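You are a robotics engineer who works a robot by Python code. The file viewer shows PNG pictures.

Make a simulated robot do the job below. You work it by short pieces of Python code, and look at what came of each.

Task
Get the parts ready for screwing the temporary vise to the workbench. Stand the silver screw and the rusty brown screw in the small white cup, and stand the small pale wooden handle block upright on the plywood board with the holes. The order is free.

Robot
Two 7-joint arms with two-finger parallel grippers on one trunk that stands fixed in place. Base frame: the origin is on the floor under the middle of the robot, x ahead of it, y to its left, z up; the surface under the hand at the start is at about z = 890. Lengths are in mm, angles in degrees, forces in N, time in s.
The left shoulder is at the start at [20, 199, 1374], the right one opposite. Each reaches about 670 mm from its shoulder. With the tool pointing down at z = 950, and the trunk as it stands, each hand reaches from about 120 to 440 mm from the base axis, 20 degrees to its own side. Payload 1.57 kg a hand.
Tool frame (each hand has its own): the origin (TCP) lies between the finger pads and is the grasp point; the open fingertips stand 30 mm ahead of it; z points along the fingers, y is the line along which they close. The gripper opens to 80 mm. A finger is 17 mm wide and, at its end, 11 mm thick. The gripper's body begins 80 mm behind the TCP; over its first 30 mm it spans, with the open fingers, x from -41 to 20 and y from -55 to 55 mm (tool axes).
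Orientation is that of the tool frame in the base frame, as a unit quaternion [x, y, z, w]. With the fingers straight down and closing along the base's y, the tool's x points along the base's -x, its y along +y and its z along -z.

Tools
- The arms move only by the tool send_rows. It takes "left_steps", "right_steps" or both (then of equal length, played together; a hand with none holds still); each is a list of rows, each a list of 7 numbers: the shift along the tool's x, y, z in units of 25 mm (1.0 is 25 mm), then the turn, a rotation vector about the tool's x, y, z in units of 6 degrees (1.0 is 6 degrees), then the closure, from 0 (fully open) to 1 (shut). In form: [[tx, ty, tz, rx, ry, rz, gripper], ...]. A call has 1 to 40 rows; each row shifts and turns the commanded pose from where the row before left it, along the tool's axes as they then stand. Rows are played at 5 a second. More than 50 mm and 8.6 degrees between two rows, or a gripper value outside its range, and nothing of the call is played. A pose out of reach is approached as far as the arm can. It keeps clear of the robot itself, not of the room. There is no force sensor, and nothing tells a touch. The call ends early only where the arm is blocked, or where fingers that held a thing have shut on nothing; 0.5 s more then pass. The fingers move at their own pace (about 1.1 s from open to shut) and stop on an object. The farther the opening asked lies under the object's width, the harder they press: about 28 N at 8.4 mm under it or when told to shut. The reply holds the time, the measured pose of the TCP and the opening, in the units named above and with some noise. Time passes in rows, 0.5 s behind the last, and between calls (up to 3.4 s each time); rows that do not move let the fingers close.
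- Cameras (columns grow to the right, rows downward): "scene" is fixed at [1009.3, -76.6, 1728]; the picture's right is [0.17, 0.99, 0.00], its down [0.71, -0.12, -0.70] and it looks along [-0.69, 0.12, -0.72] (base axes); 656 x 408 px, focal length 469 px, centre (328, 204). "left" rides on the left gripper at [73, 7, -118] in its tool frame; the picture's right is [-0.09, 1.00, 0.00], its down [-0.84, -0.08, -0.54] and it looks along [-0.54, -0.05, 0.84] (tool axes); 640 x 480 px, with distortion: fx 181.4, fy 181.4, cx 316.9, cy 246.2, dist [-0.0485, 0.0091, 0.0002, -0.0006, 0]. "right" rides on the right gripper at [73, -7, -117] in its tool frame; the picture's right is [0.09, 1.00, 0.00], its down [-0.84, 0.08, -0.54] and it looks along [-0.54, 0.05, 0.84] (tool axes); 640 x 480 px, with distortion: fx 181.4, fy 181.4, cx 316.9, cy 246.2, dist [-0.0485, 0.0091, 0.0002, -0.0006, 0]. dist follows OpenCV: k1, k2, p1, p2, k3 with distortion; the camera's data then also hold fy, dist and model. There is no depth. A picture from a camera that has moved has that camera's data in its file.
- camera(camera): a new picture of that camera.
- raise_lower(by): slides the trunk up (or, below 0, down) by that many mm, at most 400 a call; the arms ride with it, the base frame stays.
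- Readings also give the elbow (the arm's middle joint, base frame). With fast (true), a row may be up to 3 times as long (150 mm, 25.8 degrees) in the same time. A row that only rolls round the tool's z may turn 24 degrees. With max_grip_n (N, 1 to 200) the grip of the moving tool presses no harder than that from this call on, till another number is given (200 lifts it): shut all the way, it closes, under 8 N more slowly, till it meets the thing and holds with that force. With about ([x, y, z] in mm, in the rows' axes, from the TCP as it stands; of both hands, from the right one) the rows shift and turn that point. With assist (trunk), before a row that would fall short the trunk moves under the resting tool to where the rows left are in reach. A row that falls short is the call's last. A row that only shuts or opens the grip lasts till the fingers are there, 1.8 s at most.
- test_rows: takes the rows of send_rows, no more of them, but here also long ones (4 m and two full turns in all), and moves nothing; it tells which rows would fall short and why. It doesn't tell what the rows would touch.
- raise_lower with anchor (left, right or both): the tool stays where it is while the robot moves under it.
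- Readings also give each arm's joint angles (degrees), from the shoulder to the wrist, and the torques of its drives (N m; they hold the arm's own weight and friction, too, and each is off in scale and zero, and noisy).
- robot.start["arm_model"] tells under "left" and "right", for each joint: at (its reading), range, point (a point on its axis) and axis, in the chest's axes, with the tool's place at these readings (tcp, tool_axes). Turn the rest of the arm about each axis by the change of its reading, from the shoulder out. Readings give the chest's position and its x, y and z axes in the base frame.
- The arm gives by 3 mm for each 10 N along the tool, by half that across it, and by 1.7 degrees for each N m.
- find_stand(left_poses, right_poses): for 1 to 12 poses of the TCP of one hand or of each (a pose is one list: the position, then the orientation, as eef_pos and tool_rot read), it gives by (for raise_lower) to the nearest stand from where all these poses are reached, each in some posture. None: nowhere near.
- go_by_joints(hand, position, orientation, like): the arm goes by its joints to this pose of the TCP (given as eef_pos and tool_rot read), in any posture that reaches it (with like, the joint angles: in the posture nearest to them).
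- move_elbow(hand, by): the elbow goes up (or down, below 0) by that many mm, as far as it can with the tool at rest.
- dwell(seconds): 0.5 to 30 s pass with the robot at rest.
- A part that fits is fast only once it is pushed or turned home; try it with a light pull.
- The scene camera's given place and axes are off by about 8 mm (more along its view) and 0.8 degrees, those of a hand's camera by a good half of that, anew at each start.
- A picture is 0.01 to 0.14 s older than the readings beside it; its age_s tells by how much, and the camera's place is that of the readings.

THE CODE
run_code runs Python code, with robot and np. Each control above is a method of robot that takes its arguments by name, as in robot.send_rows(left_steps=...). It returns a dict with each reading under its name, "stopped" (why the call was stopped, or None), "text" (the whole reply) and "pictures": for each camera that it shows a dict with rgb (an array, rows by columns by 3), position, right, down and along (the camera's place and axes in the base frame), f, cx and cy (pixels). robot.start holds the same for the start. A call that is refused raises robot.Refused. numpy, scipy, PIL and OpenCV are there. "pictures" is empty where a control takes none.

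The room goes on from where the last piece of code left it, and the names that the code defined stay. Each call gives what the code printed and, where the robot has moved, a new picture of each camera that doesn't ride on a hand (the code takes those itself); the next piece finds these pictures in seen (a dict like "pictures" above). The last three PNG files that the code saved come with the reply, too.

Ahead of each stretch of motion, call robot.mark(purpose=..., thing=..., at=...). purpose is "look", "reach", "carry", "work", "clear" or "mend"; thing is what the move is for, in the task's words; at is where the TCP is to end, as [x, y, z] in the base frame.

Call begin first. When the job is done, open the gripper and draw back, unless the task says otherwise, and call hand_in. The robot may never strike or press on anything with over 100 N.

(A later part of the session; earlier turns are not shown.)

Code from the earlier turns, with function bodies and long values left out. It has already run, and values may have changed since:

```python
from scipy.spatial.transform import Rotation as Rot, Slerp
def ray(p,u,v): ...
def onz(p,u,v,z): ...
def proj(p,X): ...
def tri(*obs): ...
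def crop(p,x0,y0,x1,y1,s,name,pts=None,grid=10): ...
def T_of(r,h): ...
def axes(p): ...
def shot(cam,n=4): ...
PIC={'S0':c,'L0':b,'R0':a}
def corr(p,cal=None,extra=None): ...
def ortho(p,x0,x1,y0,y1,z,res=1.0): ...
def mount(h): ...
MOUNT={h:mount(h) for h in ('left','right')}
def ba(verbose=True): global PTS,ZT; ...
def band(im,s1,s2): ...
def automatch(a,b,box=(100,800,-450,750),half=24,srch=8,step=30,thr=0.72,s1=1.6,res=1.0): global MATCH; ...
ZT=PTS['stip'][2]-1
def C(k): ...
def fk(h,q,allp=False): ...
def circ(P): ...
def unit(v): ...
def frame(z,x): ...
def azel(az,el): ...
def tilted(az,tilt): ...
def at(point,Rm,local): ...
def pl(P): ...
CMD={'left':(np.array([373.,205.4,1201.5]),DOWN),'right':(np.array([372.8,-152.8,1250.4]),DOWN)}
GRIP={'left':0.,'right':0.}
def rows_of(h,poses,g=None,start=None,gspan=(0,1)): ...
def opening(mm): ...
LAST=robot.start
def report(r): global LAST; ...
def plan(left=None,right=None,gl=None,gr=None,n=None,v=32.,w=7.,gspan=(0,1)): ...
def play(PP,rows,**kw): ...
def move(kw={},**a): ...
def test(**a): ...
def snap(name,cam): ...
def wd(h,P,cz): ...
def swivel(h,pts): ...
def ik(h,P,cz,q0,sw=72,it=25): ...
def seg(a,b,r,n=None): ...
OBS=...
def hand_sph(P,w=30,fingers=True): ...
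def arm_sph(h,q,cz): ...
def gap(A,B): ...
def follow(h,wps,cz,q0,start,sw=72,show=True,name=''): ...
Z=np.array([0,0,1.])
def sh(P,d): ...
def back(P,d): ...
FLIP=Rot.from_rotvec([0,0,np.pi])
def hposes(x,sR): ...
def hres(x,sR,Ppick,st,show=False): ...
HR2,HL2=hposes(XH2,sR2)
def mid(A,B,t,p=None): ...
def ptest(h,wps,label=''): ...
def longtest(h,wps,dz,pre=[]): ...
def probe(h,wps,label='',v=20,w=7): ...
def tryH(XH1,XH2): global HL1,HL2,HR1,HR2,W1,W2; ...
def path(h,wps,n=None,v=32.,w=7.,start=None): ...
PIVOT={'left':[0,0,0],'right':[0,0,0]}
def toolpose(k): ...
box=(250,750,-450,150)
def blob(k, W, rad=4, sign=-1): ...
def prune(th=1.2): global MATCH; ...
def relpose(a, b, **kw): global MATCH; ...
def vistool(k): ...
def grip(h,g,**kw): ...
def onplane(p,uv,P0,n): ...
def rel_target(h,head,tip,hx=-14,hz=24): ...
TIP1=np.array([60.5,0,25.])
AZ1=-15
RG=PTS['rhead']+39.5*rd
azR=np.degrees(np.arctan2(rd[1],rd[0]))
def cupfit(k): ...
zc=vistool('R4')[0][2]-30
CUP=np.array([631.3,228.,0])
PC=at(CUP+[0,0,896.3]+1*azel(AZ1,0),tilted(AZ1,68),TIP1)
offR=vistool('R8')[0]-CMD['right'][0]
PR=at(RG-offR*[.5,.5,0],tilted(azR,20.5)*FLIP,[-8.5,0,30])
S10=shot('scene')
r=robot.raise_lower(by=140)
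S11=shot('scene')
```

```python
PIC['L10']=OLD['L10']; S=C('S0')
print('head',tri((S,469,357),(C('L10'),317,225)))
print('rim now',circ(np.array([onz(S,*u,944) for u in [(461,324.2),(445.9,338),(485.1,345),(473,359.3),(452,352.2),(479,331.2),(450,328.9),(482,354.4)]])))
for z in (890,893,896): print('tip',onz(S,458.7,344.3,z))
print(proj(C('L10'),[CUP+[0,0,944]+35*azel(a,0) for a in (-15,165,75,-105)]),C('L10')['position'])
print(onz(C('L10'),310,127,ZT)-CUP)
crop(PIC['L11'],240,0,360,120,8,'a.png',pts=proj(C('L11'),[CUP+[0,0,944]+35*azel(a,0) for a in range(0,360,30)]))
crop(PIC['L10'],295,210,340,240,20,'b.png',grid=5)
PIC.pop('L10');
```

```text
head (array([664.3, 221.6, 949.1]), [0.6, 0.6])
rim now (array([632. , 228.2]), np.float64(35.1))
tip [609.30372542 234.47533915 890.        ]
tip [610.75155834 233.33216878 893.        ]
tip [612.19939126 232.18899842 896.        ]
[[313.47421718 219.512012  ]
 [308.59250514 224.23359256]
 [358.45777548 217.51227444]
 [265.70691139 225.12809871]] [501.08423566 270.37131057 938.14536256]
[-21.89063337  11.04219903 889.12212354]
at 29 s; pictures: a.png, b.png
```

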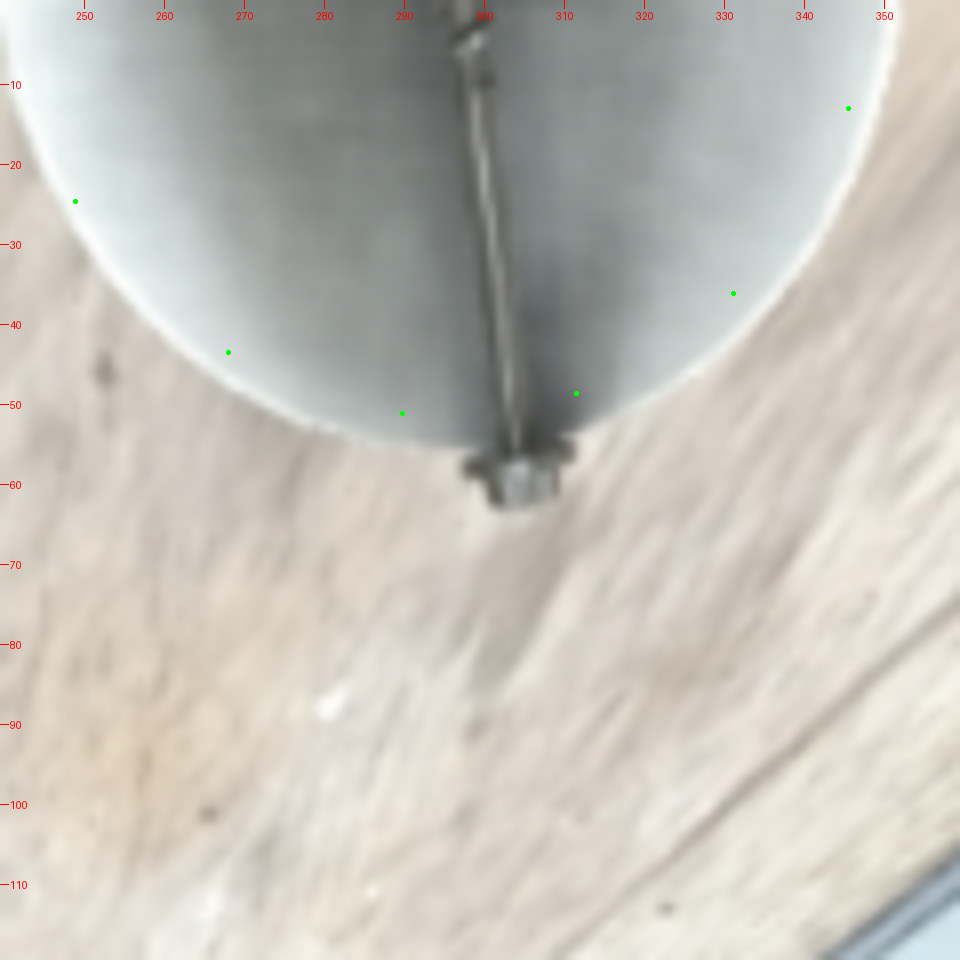

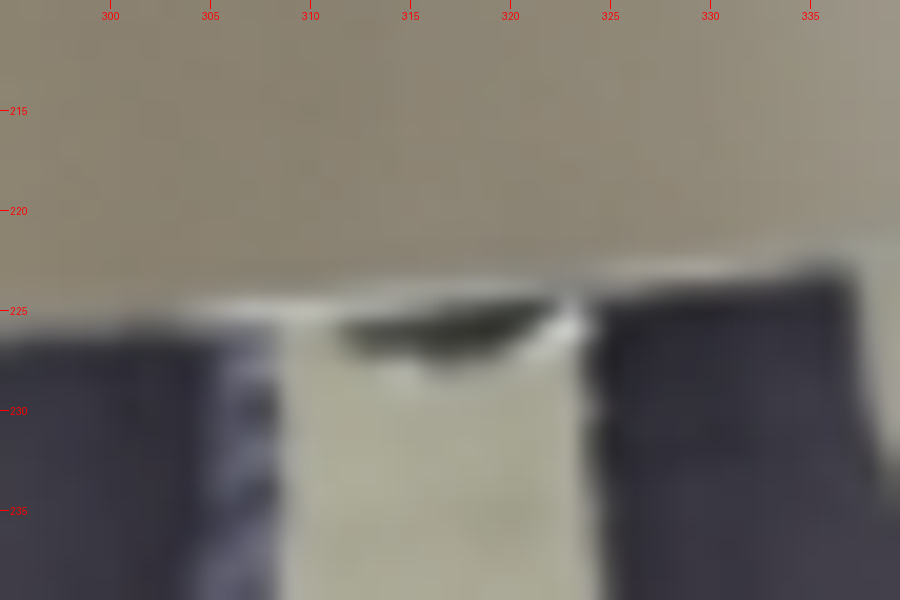

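```python
CUP=np.array([632.,228.2,0]); ZF=894.3; ZR=944.3
SILV=np.array(seg((611.5,233,895),(663.5,221.8,946.5),2.4,40)+[np.array([664.3,221.6,947.3,6.8])])
def fingerpts(w):
    return np.array([[x,s*(w/2+y*(11 if z>-2 else 15)),z] for s in (-1,1) for x in (-8.5,-4,0,4,8.5) for y in (0,.5,1) for z in np.arange(30,-70,-2.)])
def cupgap(X):
    r=np.linalg.norm(X[:,:2]-CUP[:2],axis=1); a=np.array([22.8,ZF]); b=np.array([35.1,ZR]); P=np.c_[r,X[:,2]]
    t=np.clip((P-a)@(b-a)/((b-a)@(b-a)),0,1); return np.linalg.norm(P-a-t[:,None]*(b-a),axis=1).min()-0.7
def place(tipr,tipaz,laz,lean,taz,skew,Lg=61.5):
    tip=CUP+[0,0,ZF+1]+tipr*azel(tipaz,0); s=azel(laz,90-lean)
    els=np.arange(-70,30,.25); zs=np.array([azel(taz,e) for e in els]); z=zs[np.argmin(abs(zs@-s-np.sin(np.radians(skew))))]
    P=at(tip+Lg*s,frame(z,-s),[0,0,24]); X=P[0]+P[1].apply(fingerpts(13))
    sc=np.array(seg(tip,tip+75*s,2.3,40))
    info=dict(cup=cupgap(X),silv=gap(np.c_[X,np.zeros(len(X))],SILV),ss=gap(sc,SILV),cam=min((P[0]+P[1].apply([[97,-6,-132],[97,20,-132]]))[:,2]),wd=wd('left',P,1143),blk=gap(hand_sph(P),OBS['block']),pitch=np.degrees(np.arcsin(-z[2])))
    return P,{k:round(float(v),1) for k,v in info.items()}
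for a in [(18,225,60,28,-10,12),(18,225,60,30,0,12),(18,215,48,30,-5,10),(18,215,48,32,-5,10),(18,215,48,30,-5,0),(18,205,38,32,-5,0),(18,205,38,32,-5,6),(18,115,-78,30,-15,12),(18,130,-62,32,-15,8)]:
    print(a,place(*a)[1])
```

```text
(18, 225, 60, 28, -10, 12) {'cup': -0.6, 'silv': 15.4, 'ss': 2.3, 'cam': 924.9, 'wd': 422.2, 'blk': 65.3, 'pitch': 23.8}
(18, 225, 60, 30, 0, 12) {'cup': 0.5, 'silv': 13.2, 'ss': 1.5, 'cam': 942.0, 'wd': 420.8, 'blk': 40.0, 'pitch': 29.5}
(18, 215, 48, 30, -5, 10) {'cup': 1.4, 'silv': 11.5, 'ss': 1.0, 'cam': 942.7, 'wd': 427.2, 'blk': 55.3, 'pitch': 30.0}
(18, 215, 48, 32, -5, 10) {'cup': -0.1, 'silv': 10.2, 'ss': 0.2, 'cam': 947.8, 'wd': 431.3, 'blk': 55.1, 'pitch': 31.8}
(18, 215, 48, 30, -5, 0) {'cup': -0.4, 'silv': 11.4, 'ss': 1.0, 'cam': 908.5, 'wd': 419.1, 'blk': 55.7, 'pitch': 19.2}
(18, 205, 38, 32, -5, 0) {'cup': 0.5, 'silv': 8.0, 'ss': -0.4, 'cam': 923.3, 'wd': 425.2, 'blk': 58.8, 'pitch': 24.5}
(18, 205, 38, 32, -5, 6) {'cup': 0.6, 'silv': 8.2, 'ss': -0.4, 'cam': 944.1, 'wd': 432.2, 'blk': 58.9, 'pitch': 31.0}
(18, 115, -78, 30, -15, 12) {'cup': 0.2, 'silv': 13.4, 'ss': 0.7, 'cam': 943.1, 'wd': 425.4, 'blk': 53.9, 'pitch': 28.0}
(18, 130, -62, 32, -15, 8) {'cup': 0.2, 'silv': 8.8, 'ss': -0.8, 'cam': 951.6, 'wd': 434.7, 'blk': 56.2, 'pitch': 31.8}
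at 29 s; pictures: none, as the robot has not moved
```

```python
for a in [(18,220,54,24,0,12),(18,220,54,26,0,12),(18,215,48,26,0,10),(18,215,48,24,0,10),(18,215,48,27,0,12),(18,225,58,22,0,14)]:
    print(a,place(*a)[1])
HD2=np.array([-42.0,0,12.8]); TP2=np.array([26.7,0,43.4]); sR2=unit(HD2-TP2)
def hposes2(x,skew=11):
    Hd=x[:3]; s=azel(x[3],x[4]); dn=unit(-Z+s*s[2]); lf=np.cross(s,dn)
    zr=dn*np.cos(np.radians(x[5]))+lf*np.sin(np.radians(x[5])); zl=dn*np.cos(np.radians(x[6]))+lf*np.sin(np.radians(x[6]))
    Rr=frame(zr,-s)*Rot.align_vectors([[-1,0,0]],[sR2])[0]
    return at(Hd,Rr,HD2),at(Hd-14*s,frame(zl-np.tan(np.radians(skew))*s,-s),[0,0,24])
for x in ([485,0,1205,20,75,48,-50.],[490,0,1200,30,80,38,-58.],[480,10,1200,40,75,30,-65.],[490,0,1205,0,80,62,-28.]):
    HR2,HL2=hposes2(np.array(x)); print(x,HR2[1].apply(Z).round(2),HL2[1].apply(Z).round(2),'hands',gap(hand_sph(HR2,fingers=False),hand_sph(HL2,fingers=False)),wd('right',HR2,1283))
    PIVOT['right']=[0,0,-170]
    wr=[HR2]; wl=[back(HL2,70)]
    follow('right',wr,1283,LAST['right_joint angles'],CMD['right'],sw=68); follow('left',wl+[HL2],1283,LAST['left_joint angles'],CMD['left'],sw=60)
    test(left=wl,right=wr)
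```

```text
(18, 220, 54, 24, 0, 12) {'cup': 4.3, 'silv': 15.4, 'ss': 3.5, 'cam': 936.5, 'wd': 415.6, 'blk': 41.8, 'pitch': 27.5}
(18, 220, 54, 26, 0, 12) {'cup': 3.6, 'silv': 14.4, 'ss': 2.8, 'cam': 940.0, 'wd': 418.5, 'blk': 41.8, 'pitch': 28.8}
(18, 215, 48, 26, 0, 10) {'cup': 4.6, 'silv': 13.4, 'ss': 2.5, 'cam': 939.6, 'wd': 419.7, 'blk': 43.6, 'pitch': 28.8}
(18, 215, 48, 24, 0, 10) {'cup': 5.0, 'silv': 14.5, 'ss': 3.2, 'cam': 934.6, 'wd': 416.1, 'blk': 43.7, 'pitch': 27.0}
(18, 215, 48, 27, 0, 12) {'cup': 4.9, 'silv': 12.8, 'ss': 2.1, 'cam': 948.1, 'wd': 424.2, 'blk': 43.6, 'pitch': 31.5}
(18, 225, 58, 22, 0, 14) {'cup': 4.9, 'silv': 16.7, 'ss': 4.6, 'cam': 934.8, 'wd': 413.0, 'blk': 40.5, 'pitch': 26.7}
[485, 0, 1205, 20, 75, 48, -50.0] [ 0.22  0.8  -0.55] [ 0.78 -0.52 -0.35] hands 84.68835401397973 399.9
 24 end [ 77.  32. -64.  74. -70.  60. 150.] j5-7 min [-108.   60.   -8.] max [-69.  90. 150.] step 8.0 {'drill': 27, 'block': 191} e 0.1
 14 end [ 60.  32. -56. 116.  29. -59.  54.] j5-7 min [ 29. -68.   4.] max [ 54. -27.  57.] step 20.0 {'drill': 73, 'block': 123} e 0.1
24 rows: every row is in reach
[490, 0, 1200, 30, 80, 38, -58.0] [ 0.27  0.81 -0.53] [ 0.83 -0.48 -0.28] hands 80.89875550731514 397.5
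 23 end [ 75.  33. -64.  75. -72.  56. 146.] j5-7 min [-108.   56.   -8.] max [-70.  87. 146.] step 8.0 {'drill': 26, 'block': 185} e 0.0
 14 end [ 57.  31. -59. 116.  18. -57.  57.] j5-7 min [ 18. -67.   5.] max [ 54. -26.  59.] step 21.0 {'drill': 56, 'block': 122} e 0.1
23 rows: every row is in reach
[480, 10, 1200, 40, 75, 30, -65.0] [ 0.21  0.77 -0.6 ] [ 0.84 -0.46 -0.29] hands 78.98918284856587 400.5
 23 end [ 78.  30. -64.  73. -74.  62. 149.] j5-7 min [-108.   62.   -7.] max [-72.  89. 149.] step 8.0 {'drill': 23, 'block': 184} e 0.1
 15 end [ 56.  32. -58. 120.  17. -61.  64.] j5-7 min [ 17. -72.   5.] max [ 54. -26.  66.] step 20.0 {'drill': 65, 'block': 122} e 0.1
23 rows: every row is in reach
[490, 0, 1205, 0, 80, 62, -28.0] [ 0.35  0.81 -0.48] [ 0.82 -0.46 -0.34] hands 69.29945435855018 377.2
 24 end [ 71.  36. -62.  84. -78.  49. 158.] j5-7 min [-108.   49.   -8.] max [-72.  86. 158.] step 9.0 {'drill': 21, 'block': 183} e 0.0
 14 end [ 60.  30. -58. 115.  23. -62.  52.] j5-7 min [ 23. -73.   5.] max [ 53. -27.  54.] step 21.0 {'drill': 68, 'block': 123} e 0.1
24 rows: every row is in reach
at 29 s; pictures: scene
```

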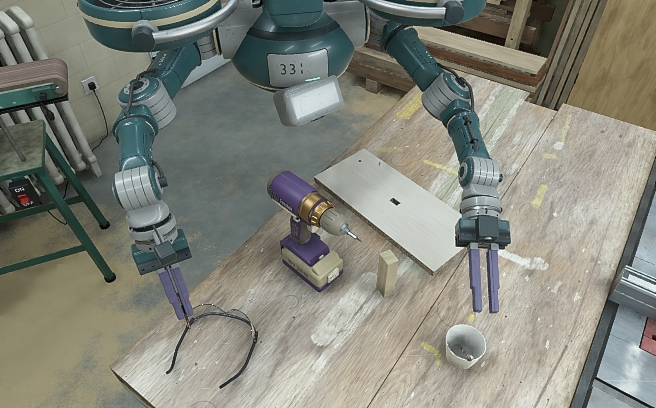

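```python
HR2,HL2=hposes2(np.array([500,-5,1215,20,75,48,-50.]))
wr=[sh(mid(CMD['right'],HR2,0.5),[-25,-10,20]),HR2]; wl=[back(HL2,70)]
wr=[HR2]
Q=follow('right',wr,1283,LAST['right_joint angles'],CMD['right'],sw=68); follow('left',wl+[HL2],1283,LAST['left_joint angles'],CMD['left'],sw=60)
g=[round(gap(hand_sph(p,4),OBS['drill'])) for p in path('right',wr)]; print(g)
r=test(left=wl,right=wr)
if 'every row' in r['text'] and min(g)>35:
    robot.mark(purpose='carry',thing='rusty brown screw',at=HR2[0].tolist())
    move(left=wl,right=wr,gl=opening(20))
    snap('R12','right');snap('L12','left');S12=shot('scene')
    crop(PIC['R12'],260,170,380,290,8,'a.png');crop(PIC['L12'],270,135,360,245,10,'b.png',grid=5);crop(S12,280,140,400,240,10,'c.png')
```

```text
24 end [ 80.  29. -65.  65. -68.  63. 146.] j5-7 min [-108.   63.   -8.] max [-67.  90. 146.] step 7.0 {'drill': 40, 'block': 200} e 0.1
 14 end [ 63.  29. -57. 111.  31. -58.  52.] j5-7 min [ 31. -68.   4.] max [ 55. -27.  56.] step 20.0 {'drill': 71, 'block': 123} e 0.0
[191, 188, 183, 179, 176, 172, 163, 149, 136, 122, 110, 98, 86, 74, 65, 57, 51, 48, 49, 53, 59, 67, 72, 74]
24 rows: every row is in reach
t 33.8 stopped None chest [0.5, 0.2, 1283.5]
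left [ 425.1   43.  1233.2] err [ 2.2  0.8 -1. ] [-0.07 -0.08  0.31] w 20.5 q [53.8, 34.6, -41.9, 129.2, 35.0, -71.5, 49.3] elbow [199.1, 319.9, 1176.3] tau [7.01, 0.37, 3.67, 0.89, -0.39, 0.69, -0.06]
right [ 481.2  -34.1 1188.2] err [-0.6  0.3  0.2] [ 0.23 -0.33  0.15] w 3.3 q [78.0, 28.9, -60.9, 66.1, -70.7, 64.1, 146.7] elbow [239.4, -293.3, 1248.7] tau [9.21, 0.17, 4.2, 0.95, 0.52, -0.39, -0.01]
at 34 s; pictures: scene, a.png, b.png, c.png
```

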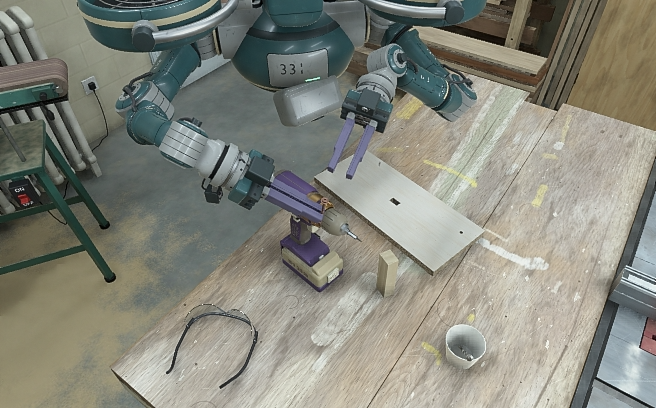

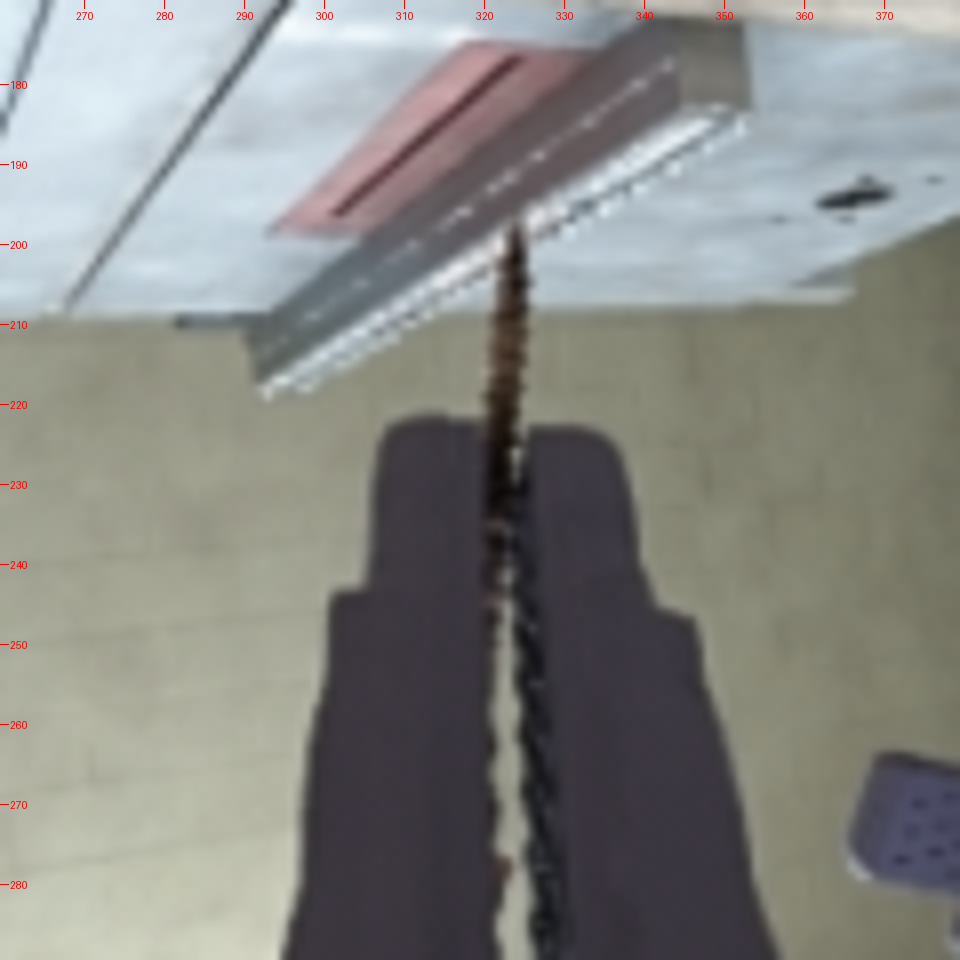

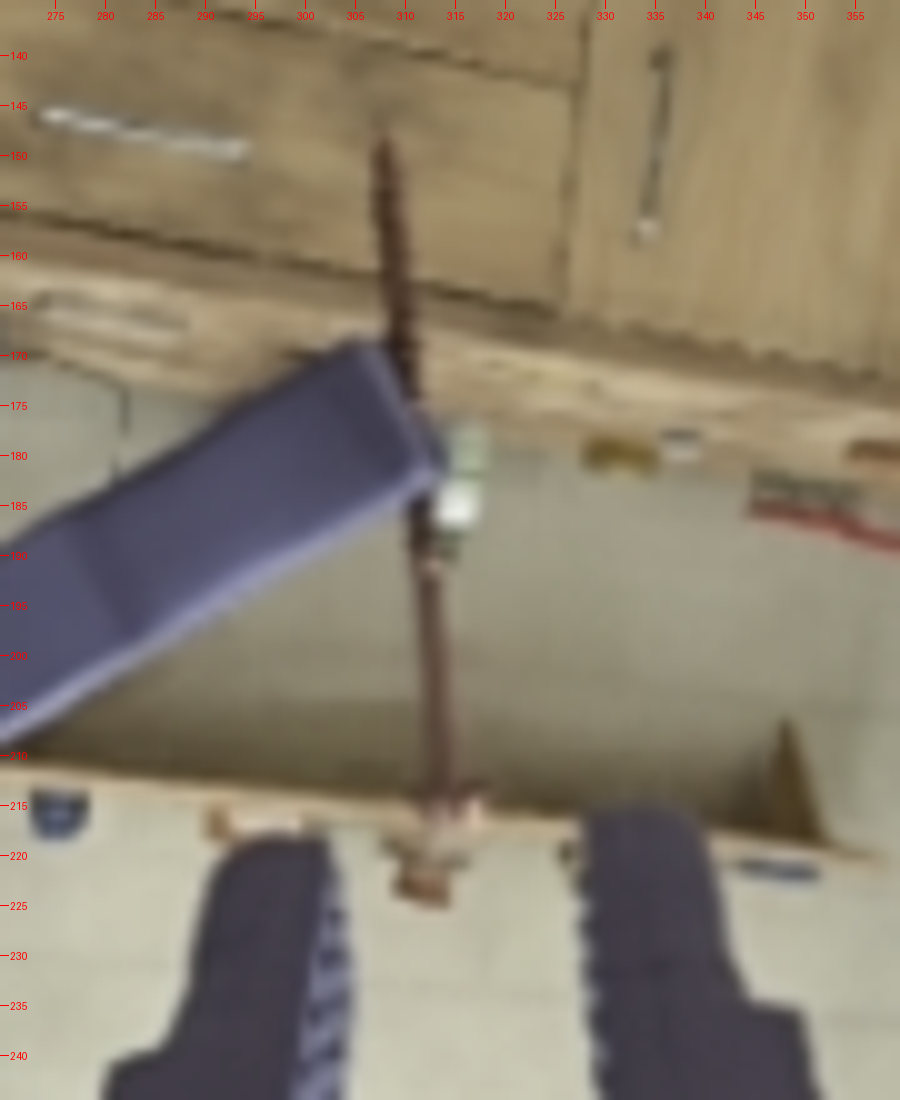

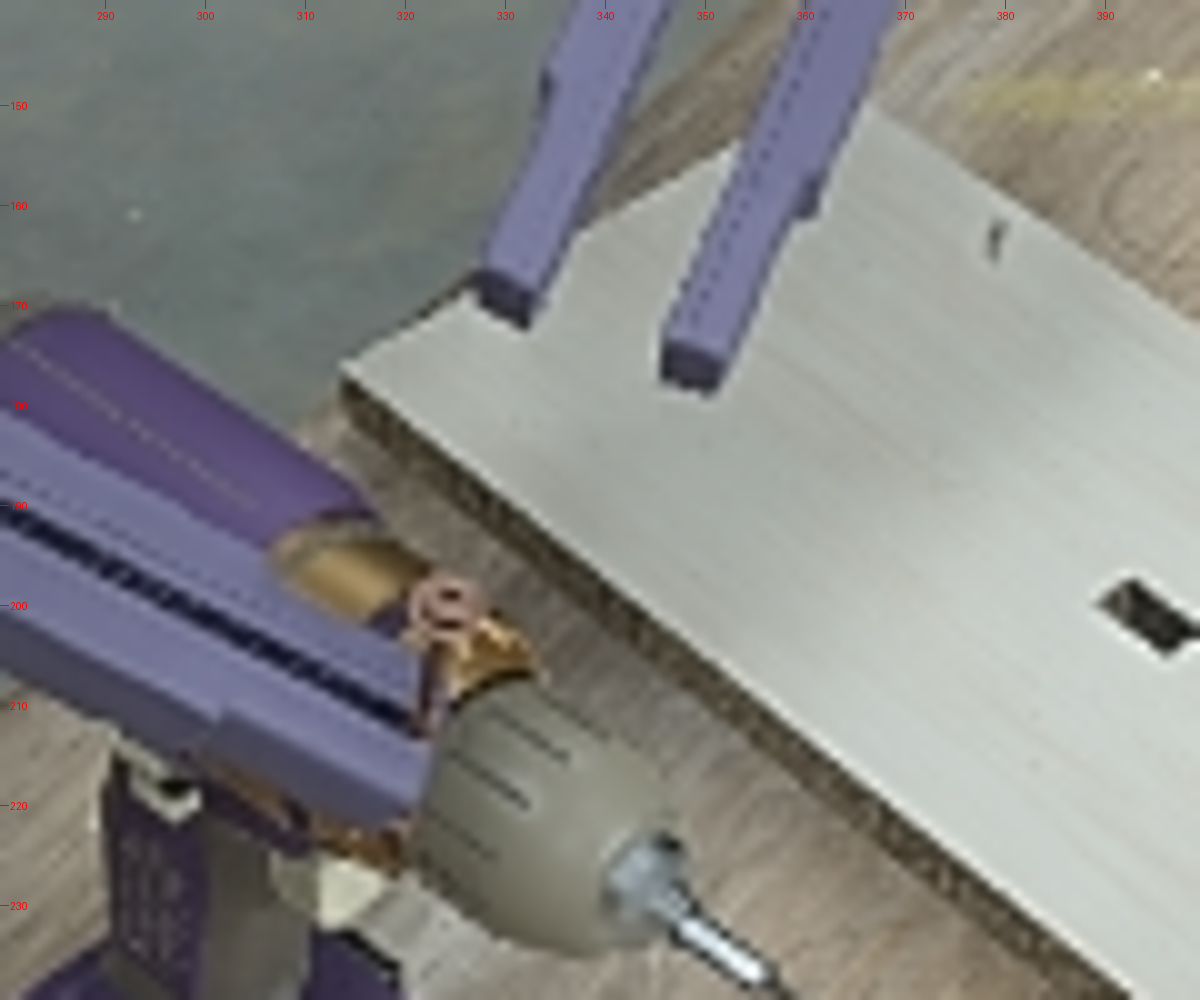

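```python
t,Rm=vistool('R12'); tl,Rl=vistool('L12'); print(t-CMD['right'][0],tl-CMD['left'][0])
res=[]
for uv in ((313.7,214.7),(307.7,147.7)):
    W=onplane(C('L12'),uv,t,Rm.apply([0,1,0])); res.append(Rl.inv().apply(W-tl)); print(Rm.inv().apply(W-t).round(1),res[-1].round(1))
print('by kinematics',Rl.inv().apply(t+Rm.apply([HD2,TP2])-tl).round(1),'by command',CMD['left'][1].inv().apply(HR2[0]+HR2[1].apply([HD2,TP2])-CMD['left'][0]).round(1))
d=unit(res[1]-res[0]); gp=res[0]+13.5*d; yaw=np.arctan2(d[1],d[0]); print(gp,np.degrees(yaw))
Rr=Rot.from_rotvec([0,0,yaw]); Rn=CMD['left'][1]*Rr
HL2b=(CMD['left'][0]+0.5*(tl-CMD['left'][0])+CMD['left'][1].apply(gp-[0,0,23.5]),Rn); print(HL2b[0]-HL2[0])
A=HL2b[0]+HL2b[1].apply(fingerpts(18));B=HR2[0]+HR2[1].apply(fingerpts(3.3)); fg=np.linalg.norm(A[:,None]-B[None],axis=2).min(); print('finger gap',fg)
if np.linalg.norm(HL2b[0]-HL2[0])<4 and fg>4:
    robot.mark(purpose='reach',thing='rusty brown screw',at=HL2b[0].tolist())
    move(left=[HL2b],n=7,gl=opening(16))
    snap('R13','right');snap('L13','left')
    HDl=Rr.inv().apply(res[0]-gp)+[0,0,24]; TPl=Rr.inv().apply(res[1]-gp)+[0,0,24]; print(HDl,TPl)
    crop(PIC['R13'],260,170,380,290,8,'a.png');crop(PIC['L13'],270,145,360,265,9,'b.png',pts=proj(corr(MOUNT['left']),[HDl,TPl]));crop(shot('scene'),290,160,370,240,12,'c.png')
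```

```text
[-0.02519544  0.40463389  0.22671109] [ 1.28970578 -1.18576688  0.02307351]
[-41.3   0.    9.1] [-14.1  -3.7  89.6]
[26.9  0.  39.5] [ 59.1  -3.2 103.9]
by kinematics [[-1.320e+01 -1.000e-01  8.930e+01]
 [ 6.060e+01  4.000e-01  1.037e+02]] by command [[-13.7  -0.   91.3]
 [ 60.1   0.  105.7]]
[-0.90095859 -3.59813123 92.18264593] 0.35390629053511946
[-1.73767159 -3.00727529  2.0085309 ]
finger gap 3.4402594982355468
at 34 s; pictures: none, as the robot has not moved
```

```python
fr=np.array([[x,y,z] for x in(-8.5,8.5) for y in (1.7,12.7) for z in (30,)]+[[-8.5,-12.7,30]])
crop(PIC['L12'],270,135,360,245,10,'a.png',grid=5,pts=proj(C('L12'),t+Rm.apply(np.vstack([fr,[HD2,TP2]]))))
fl=np.array([[x,y,30] for x in(-8.5,8.5) for y in (-10.2,10.2)])
crop(PIC['R12'],345,240,435,320,11,'b.png',grid=5,pts=proj(C('R12'),tl+Rl.apply(fl)))
crop(S12,300,150,370,240,12,'c.png',pts=proj(C('S0'),np.vstack([tl+Rl.apply(fl),t+Rm.apply([HD2,[-8.5,-12.7,30],[-8.5,12.7,30],[8.5,-12.7,30]])])))
print(PIC['L12']['age_s'],PIC['R12']['age_s'])
```

```text
0.041 0.018
at 34 s; pictures: a.png, b.png, c.png
```

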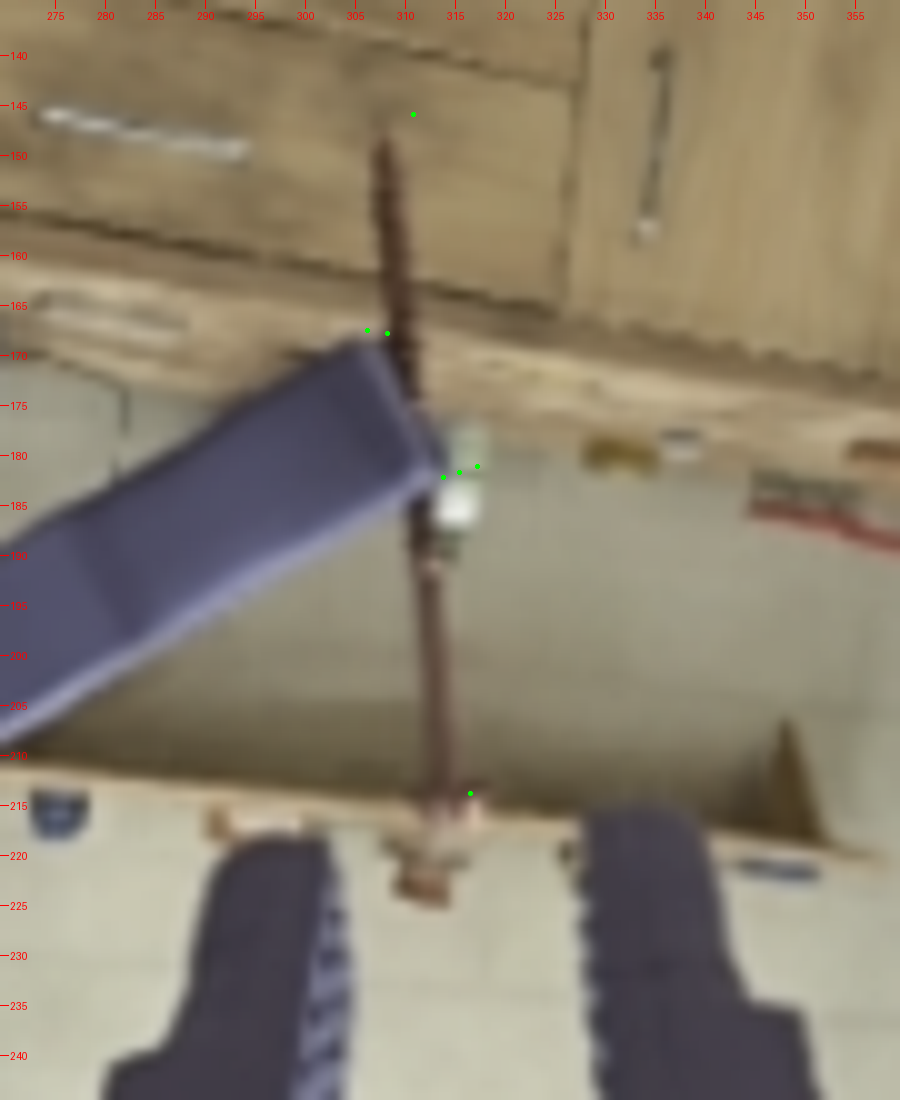

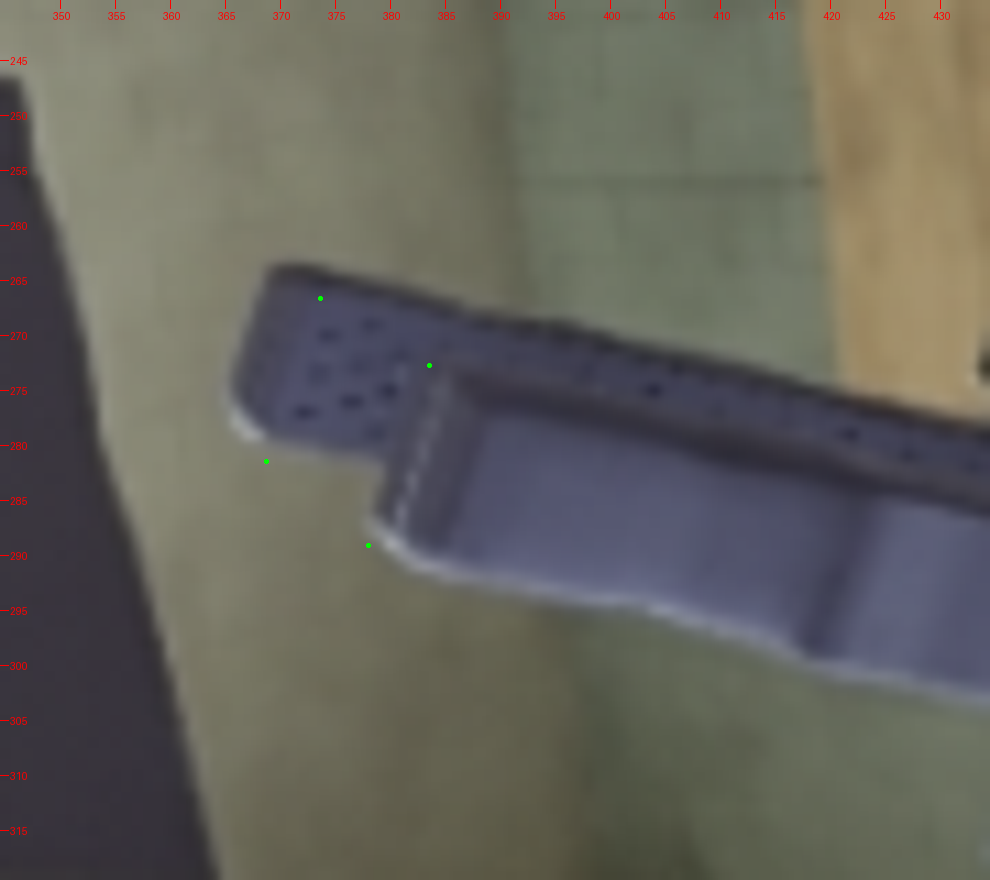

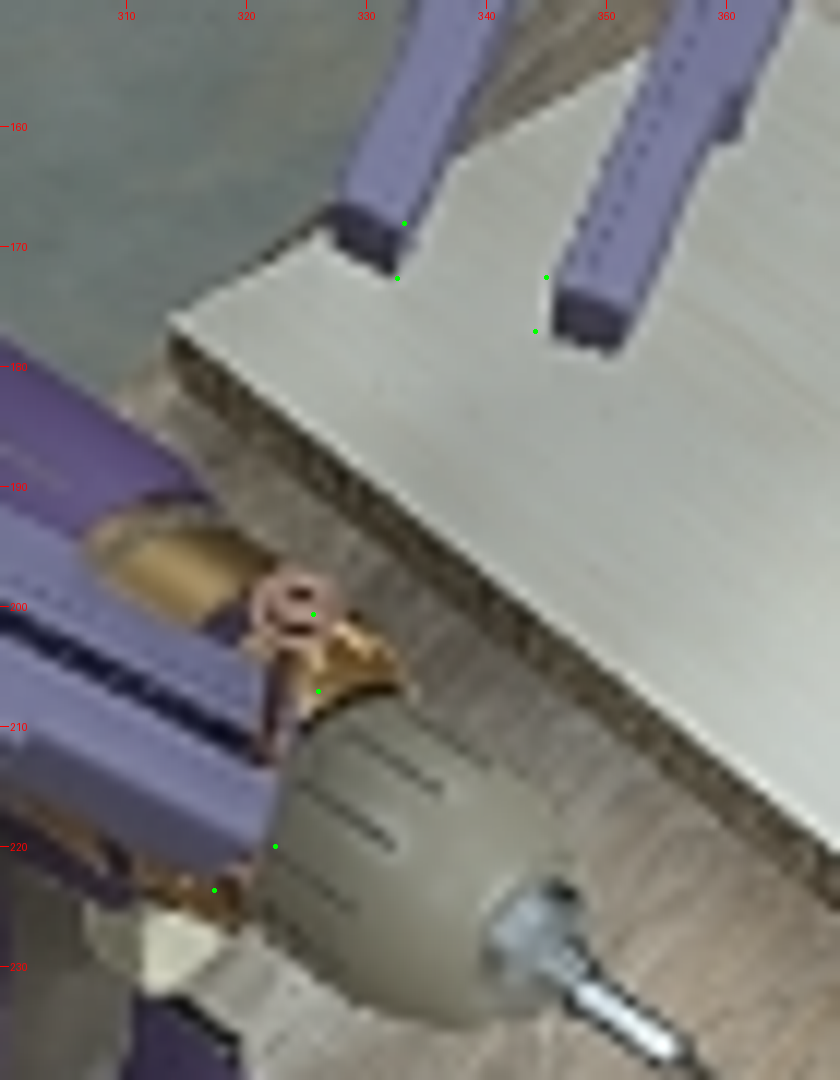

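```python
gp=res[0]+13*d
HL2b=(CMD['left'][0]+0.5*(tl-CMD['left'][0])+CMD['left'][1].apply(gp-[0,0,23.5]),Rn)
robot.mark(purpose='reach',thing='rusty brown screw',at=HL2b[0].tolist())
move(left=[HL2b],n=7,gl=opening(15))
snap('R13','right');snap('L13','left')
HDl=Rr.inv().apply(res[0]-gp)+[0,0,24]; TPl=Rr.inv().apply(res[1]-gp)+[0,0,24]; print(HDl,TPl)
crop(PIC['R13'],260,190,380,310,8,'a.png');crop(PIC['L13'],270,145,360,265,9,'b.png',pts=proj(corr(MOUNT['left']),[HDl,TPl]));crop(shot('scene'),290,160,370,240,12,'c.png')
```

```text
t 35.5 stopped None chest [0.5, 0.2, 1283.5]
left [ 478.1    1.9 1211.4] err [ 1.9 -1.3 -0.9] [-0.27  0.08  0.06] w 15.5 q [56.2, 23.8, -47.4, 110.2, 29.8, -62.5, 43.9] elbow [216.6, 280.8, 1171.6] tau [7.45, -0.05, 3.7, 1.98, -0.47, 0.74, -0.05]
right [ 481.2  -34.2 1188.2] err [-0.6  0.2  0.2] [ 0.14 -0.31 -0.03] w 3.3 q [78.0, 28.9, -60.9, 66.0, -70.7, 64.1, 146.6] elbow [239.4, -293.3, 1248.7] tau [9.16, 0.05, 4.03, 1.08, 0.5, -0.46, 0.0]
[-1.27585019e+01 -1.37365531e-16  2.15058810e+01] [ 6.05225524e+01 -1.33615094e-16  3.58313616e+01]
at 36 s; pictures: scene, a.png, b.png, c.png
```

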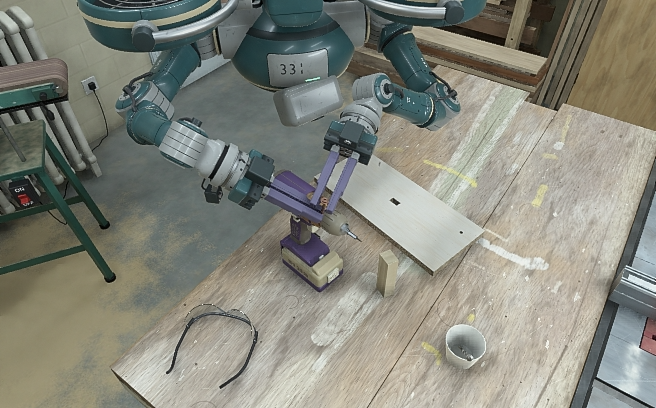

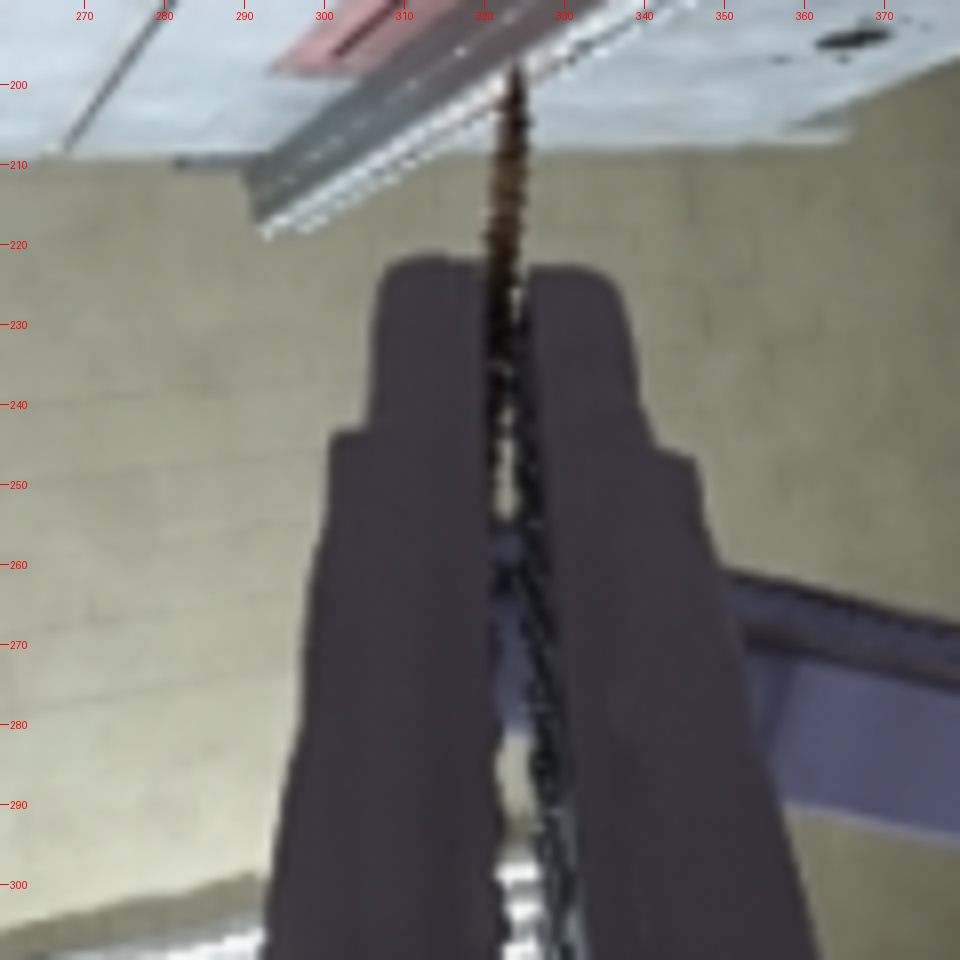

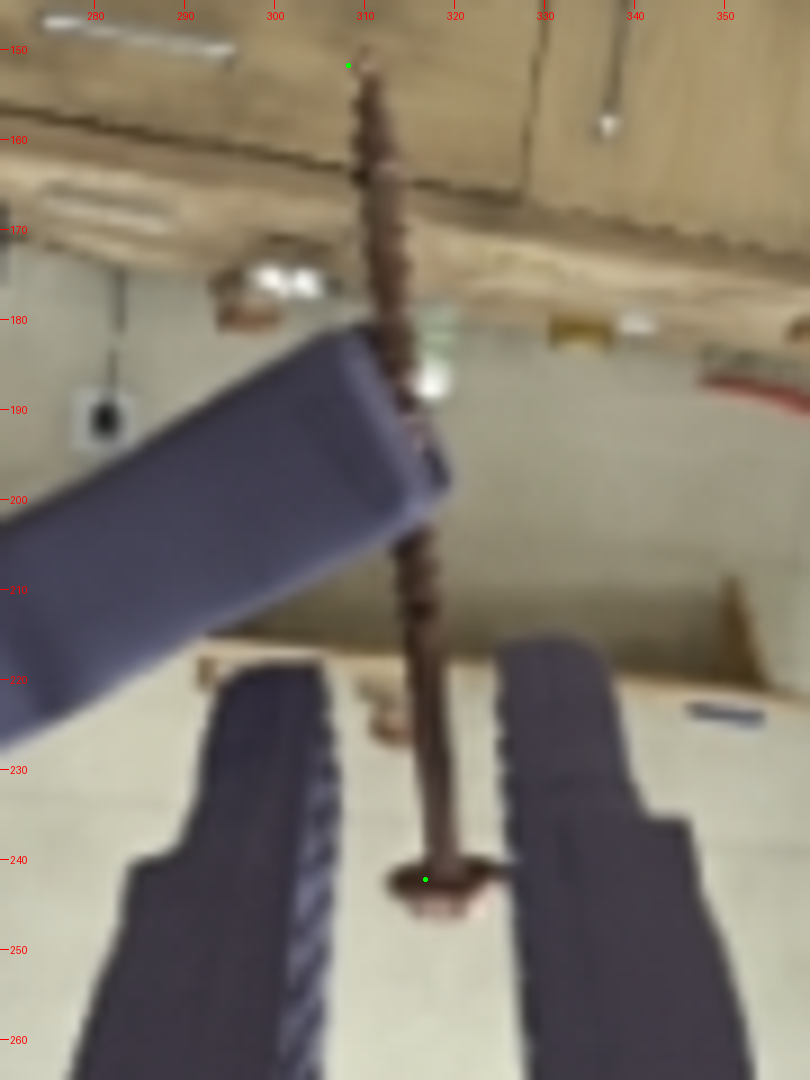

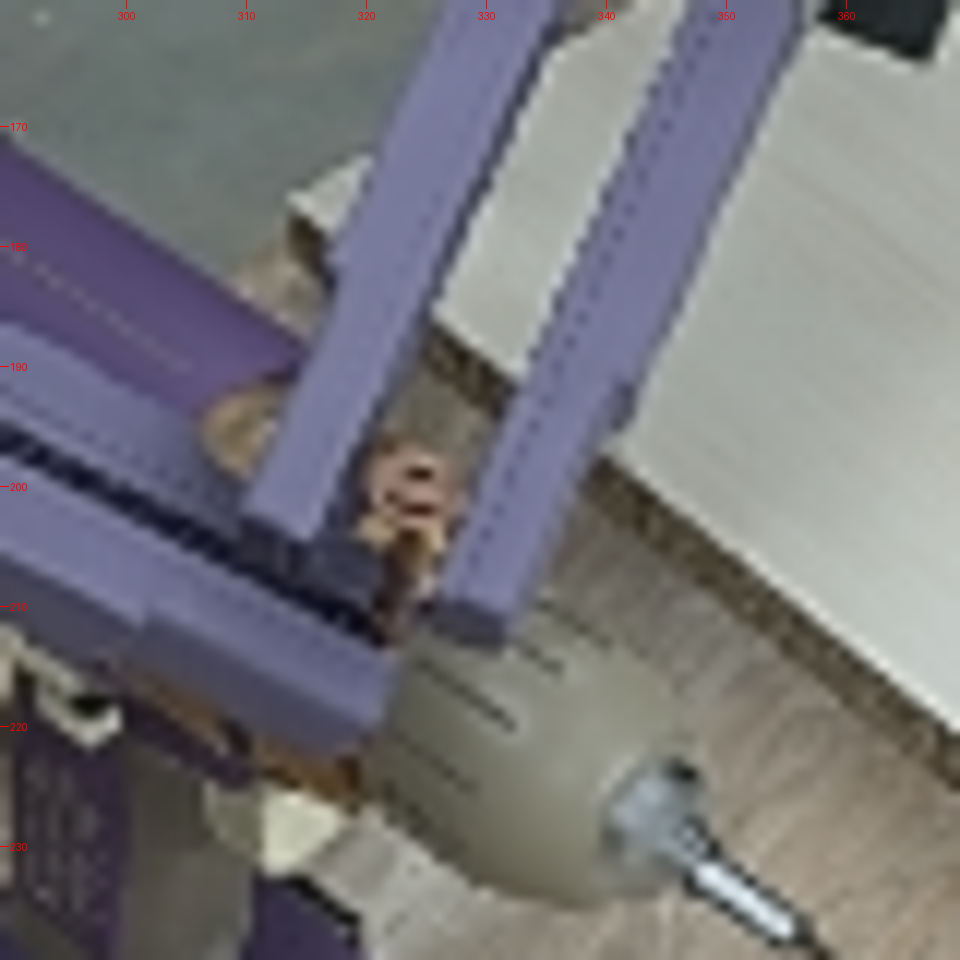

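```python
tl,Rl=vistool('L13'); S=C('S0')
pc=proj(S,tl+Rl.apply([[-8.5,-8.5,30],[-8.5,8.5,30]])); print(pc)
off=np.mean([(315.7,204.3),(326,209.3)],0)-pc.mean(0)
Hh=tri((S,*(np.array([323.8,200.3])-off)),(C('L13'),318.6,244)); Hl=Rl.inv().apply(Hh[0]-tl); print(off,Hh,Hl)
if Hl[2]<24:
    P=(CMD['left'][0]+CMD['left'][1].apply([0,1.3,0]),CMD['left'][1])
    r=play({'left':[P]},{'left_steps':[[0,1.3/25,0,0,0,0,GRIP['left']],[0,0,0,0,0,0,1.0]]})
    if 2<r['left_grip_width']<6:
        robot.mark(purpose='clear',thing='rusty brown screw',at=back(HR2,110)[0].tolist())
        grip('right',opening(22))
snap('R14','right');snap('L14','left')
crop(PIC['R14'],260,190,380,310,8,'a.png');crop(PIC['L14'],270,145,360,265,9,'b.png',pts=proj(corr(MOUNT['left']),[HDl,TPl]));crop(shot('scene'),290,160,370,240,12,'c.png')
```

```text
[[314.87145003 205.63305654]
 [325.00909813 209.65325223]]
[ 0.90972592 -0.84315439] (array([ 502. ,   -9. , 1217.2]), [0.4, 0.4]) [-14.22483341   1.1151254   20.40686173]
t 36.6 stopped None chest [0.5, 0.2, 1283.5]
left [ 478.6    4.6 1212. ] err [ 1.8  0.3 -0.1] [-0.36  0.09 -0.  ] w 3.3 q [56.1, 24.2, -47.2, 110.3, 30.1, -62.3, 43.7] elbow [218.6, 281.0, 1173.4] tau [7.69, -0.07, 3.8, 2.4, -0.41, 0.64, -0.03]
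right [ 481.2  -34.1 1188.2] err [-0.6  0.3  0.2] [ 0.14 -0.31 -0.03] w 3.3 q [78.0, 28.9, -60.9, 66.0, -70.7, 64.1, 146.6] elbow [239.4, -293.3, 1248.7] tau [8.95, 0.54, 4.02, 1.34, 0.49, -0.47, 0.02]
t 37.4 stopped None chest [0.5, 0.2, 1283.5]
left [ 478.6    4.5 1212. ] err [ 1.8  0.2 -0.1] [-0.32 -0.02 -0.07] w 3.3 q [56.1, 24.1, -47.2, 110.3, 30.1, -62.3, 43.7] elbow [218.6, 281.0, 1173.4] tau [7.63, 0.28, 3.84, 2.24, -0.4, 0.68, -0.01]
right [ 481.4  -34.3 1188.1] err [-0.4  0.1  0.1] [0.3  0.1  0.03] w 22.6 q [78.1, 28.6, -60.9, 65.4, -70.4, 64.5, 146.6] elbow [236.3, -289.8, 1249.5] tau [9.39, 0.01, 3.76, 1.09, 0.49, -0.44, 0.06]
at 37 s; pictures: scene, a.png, b.png, c.png
```

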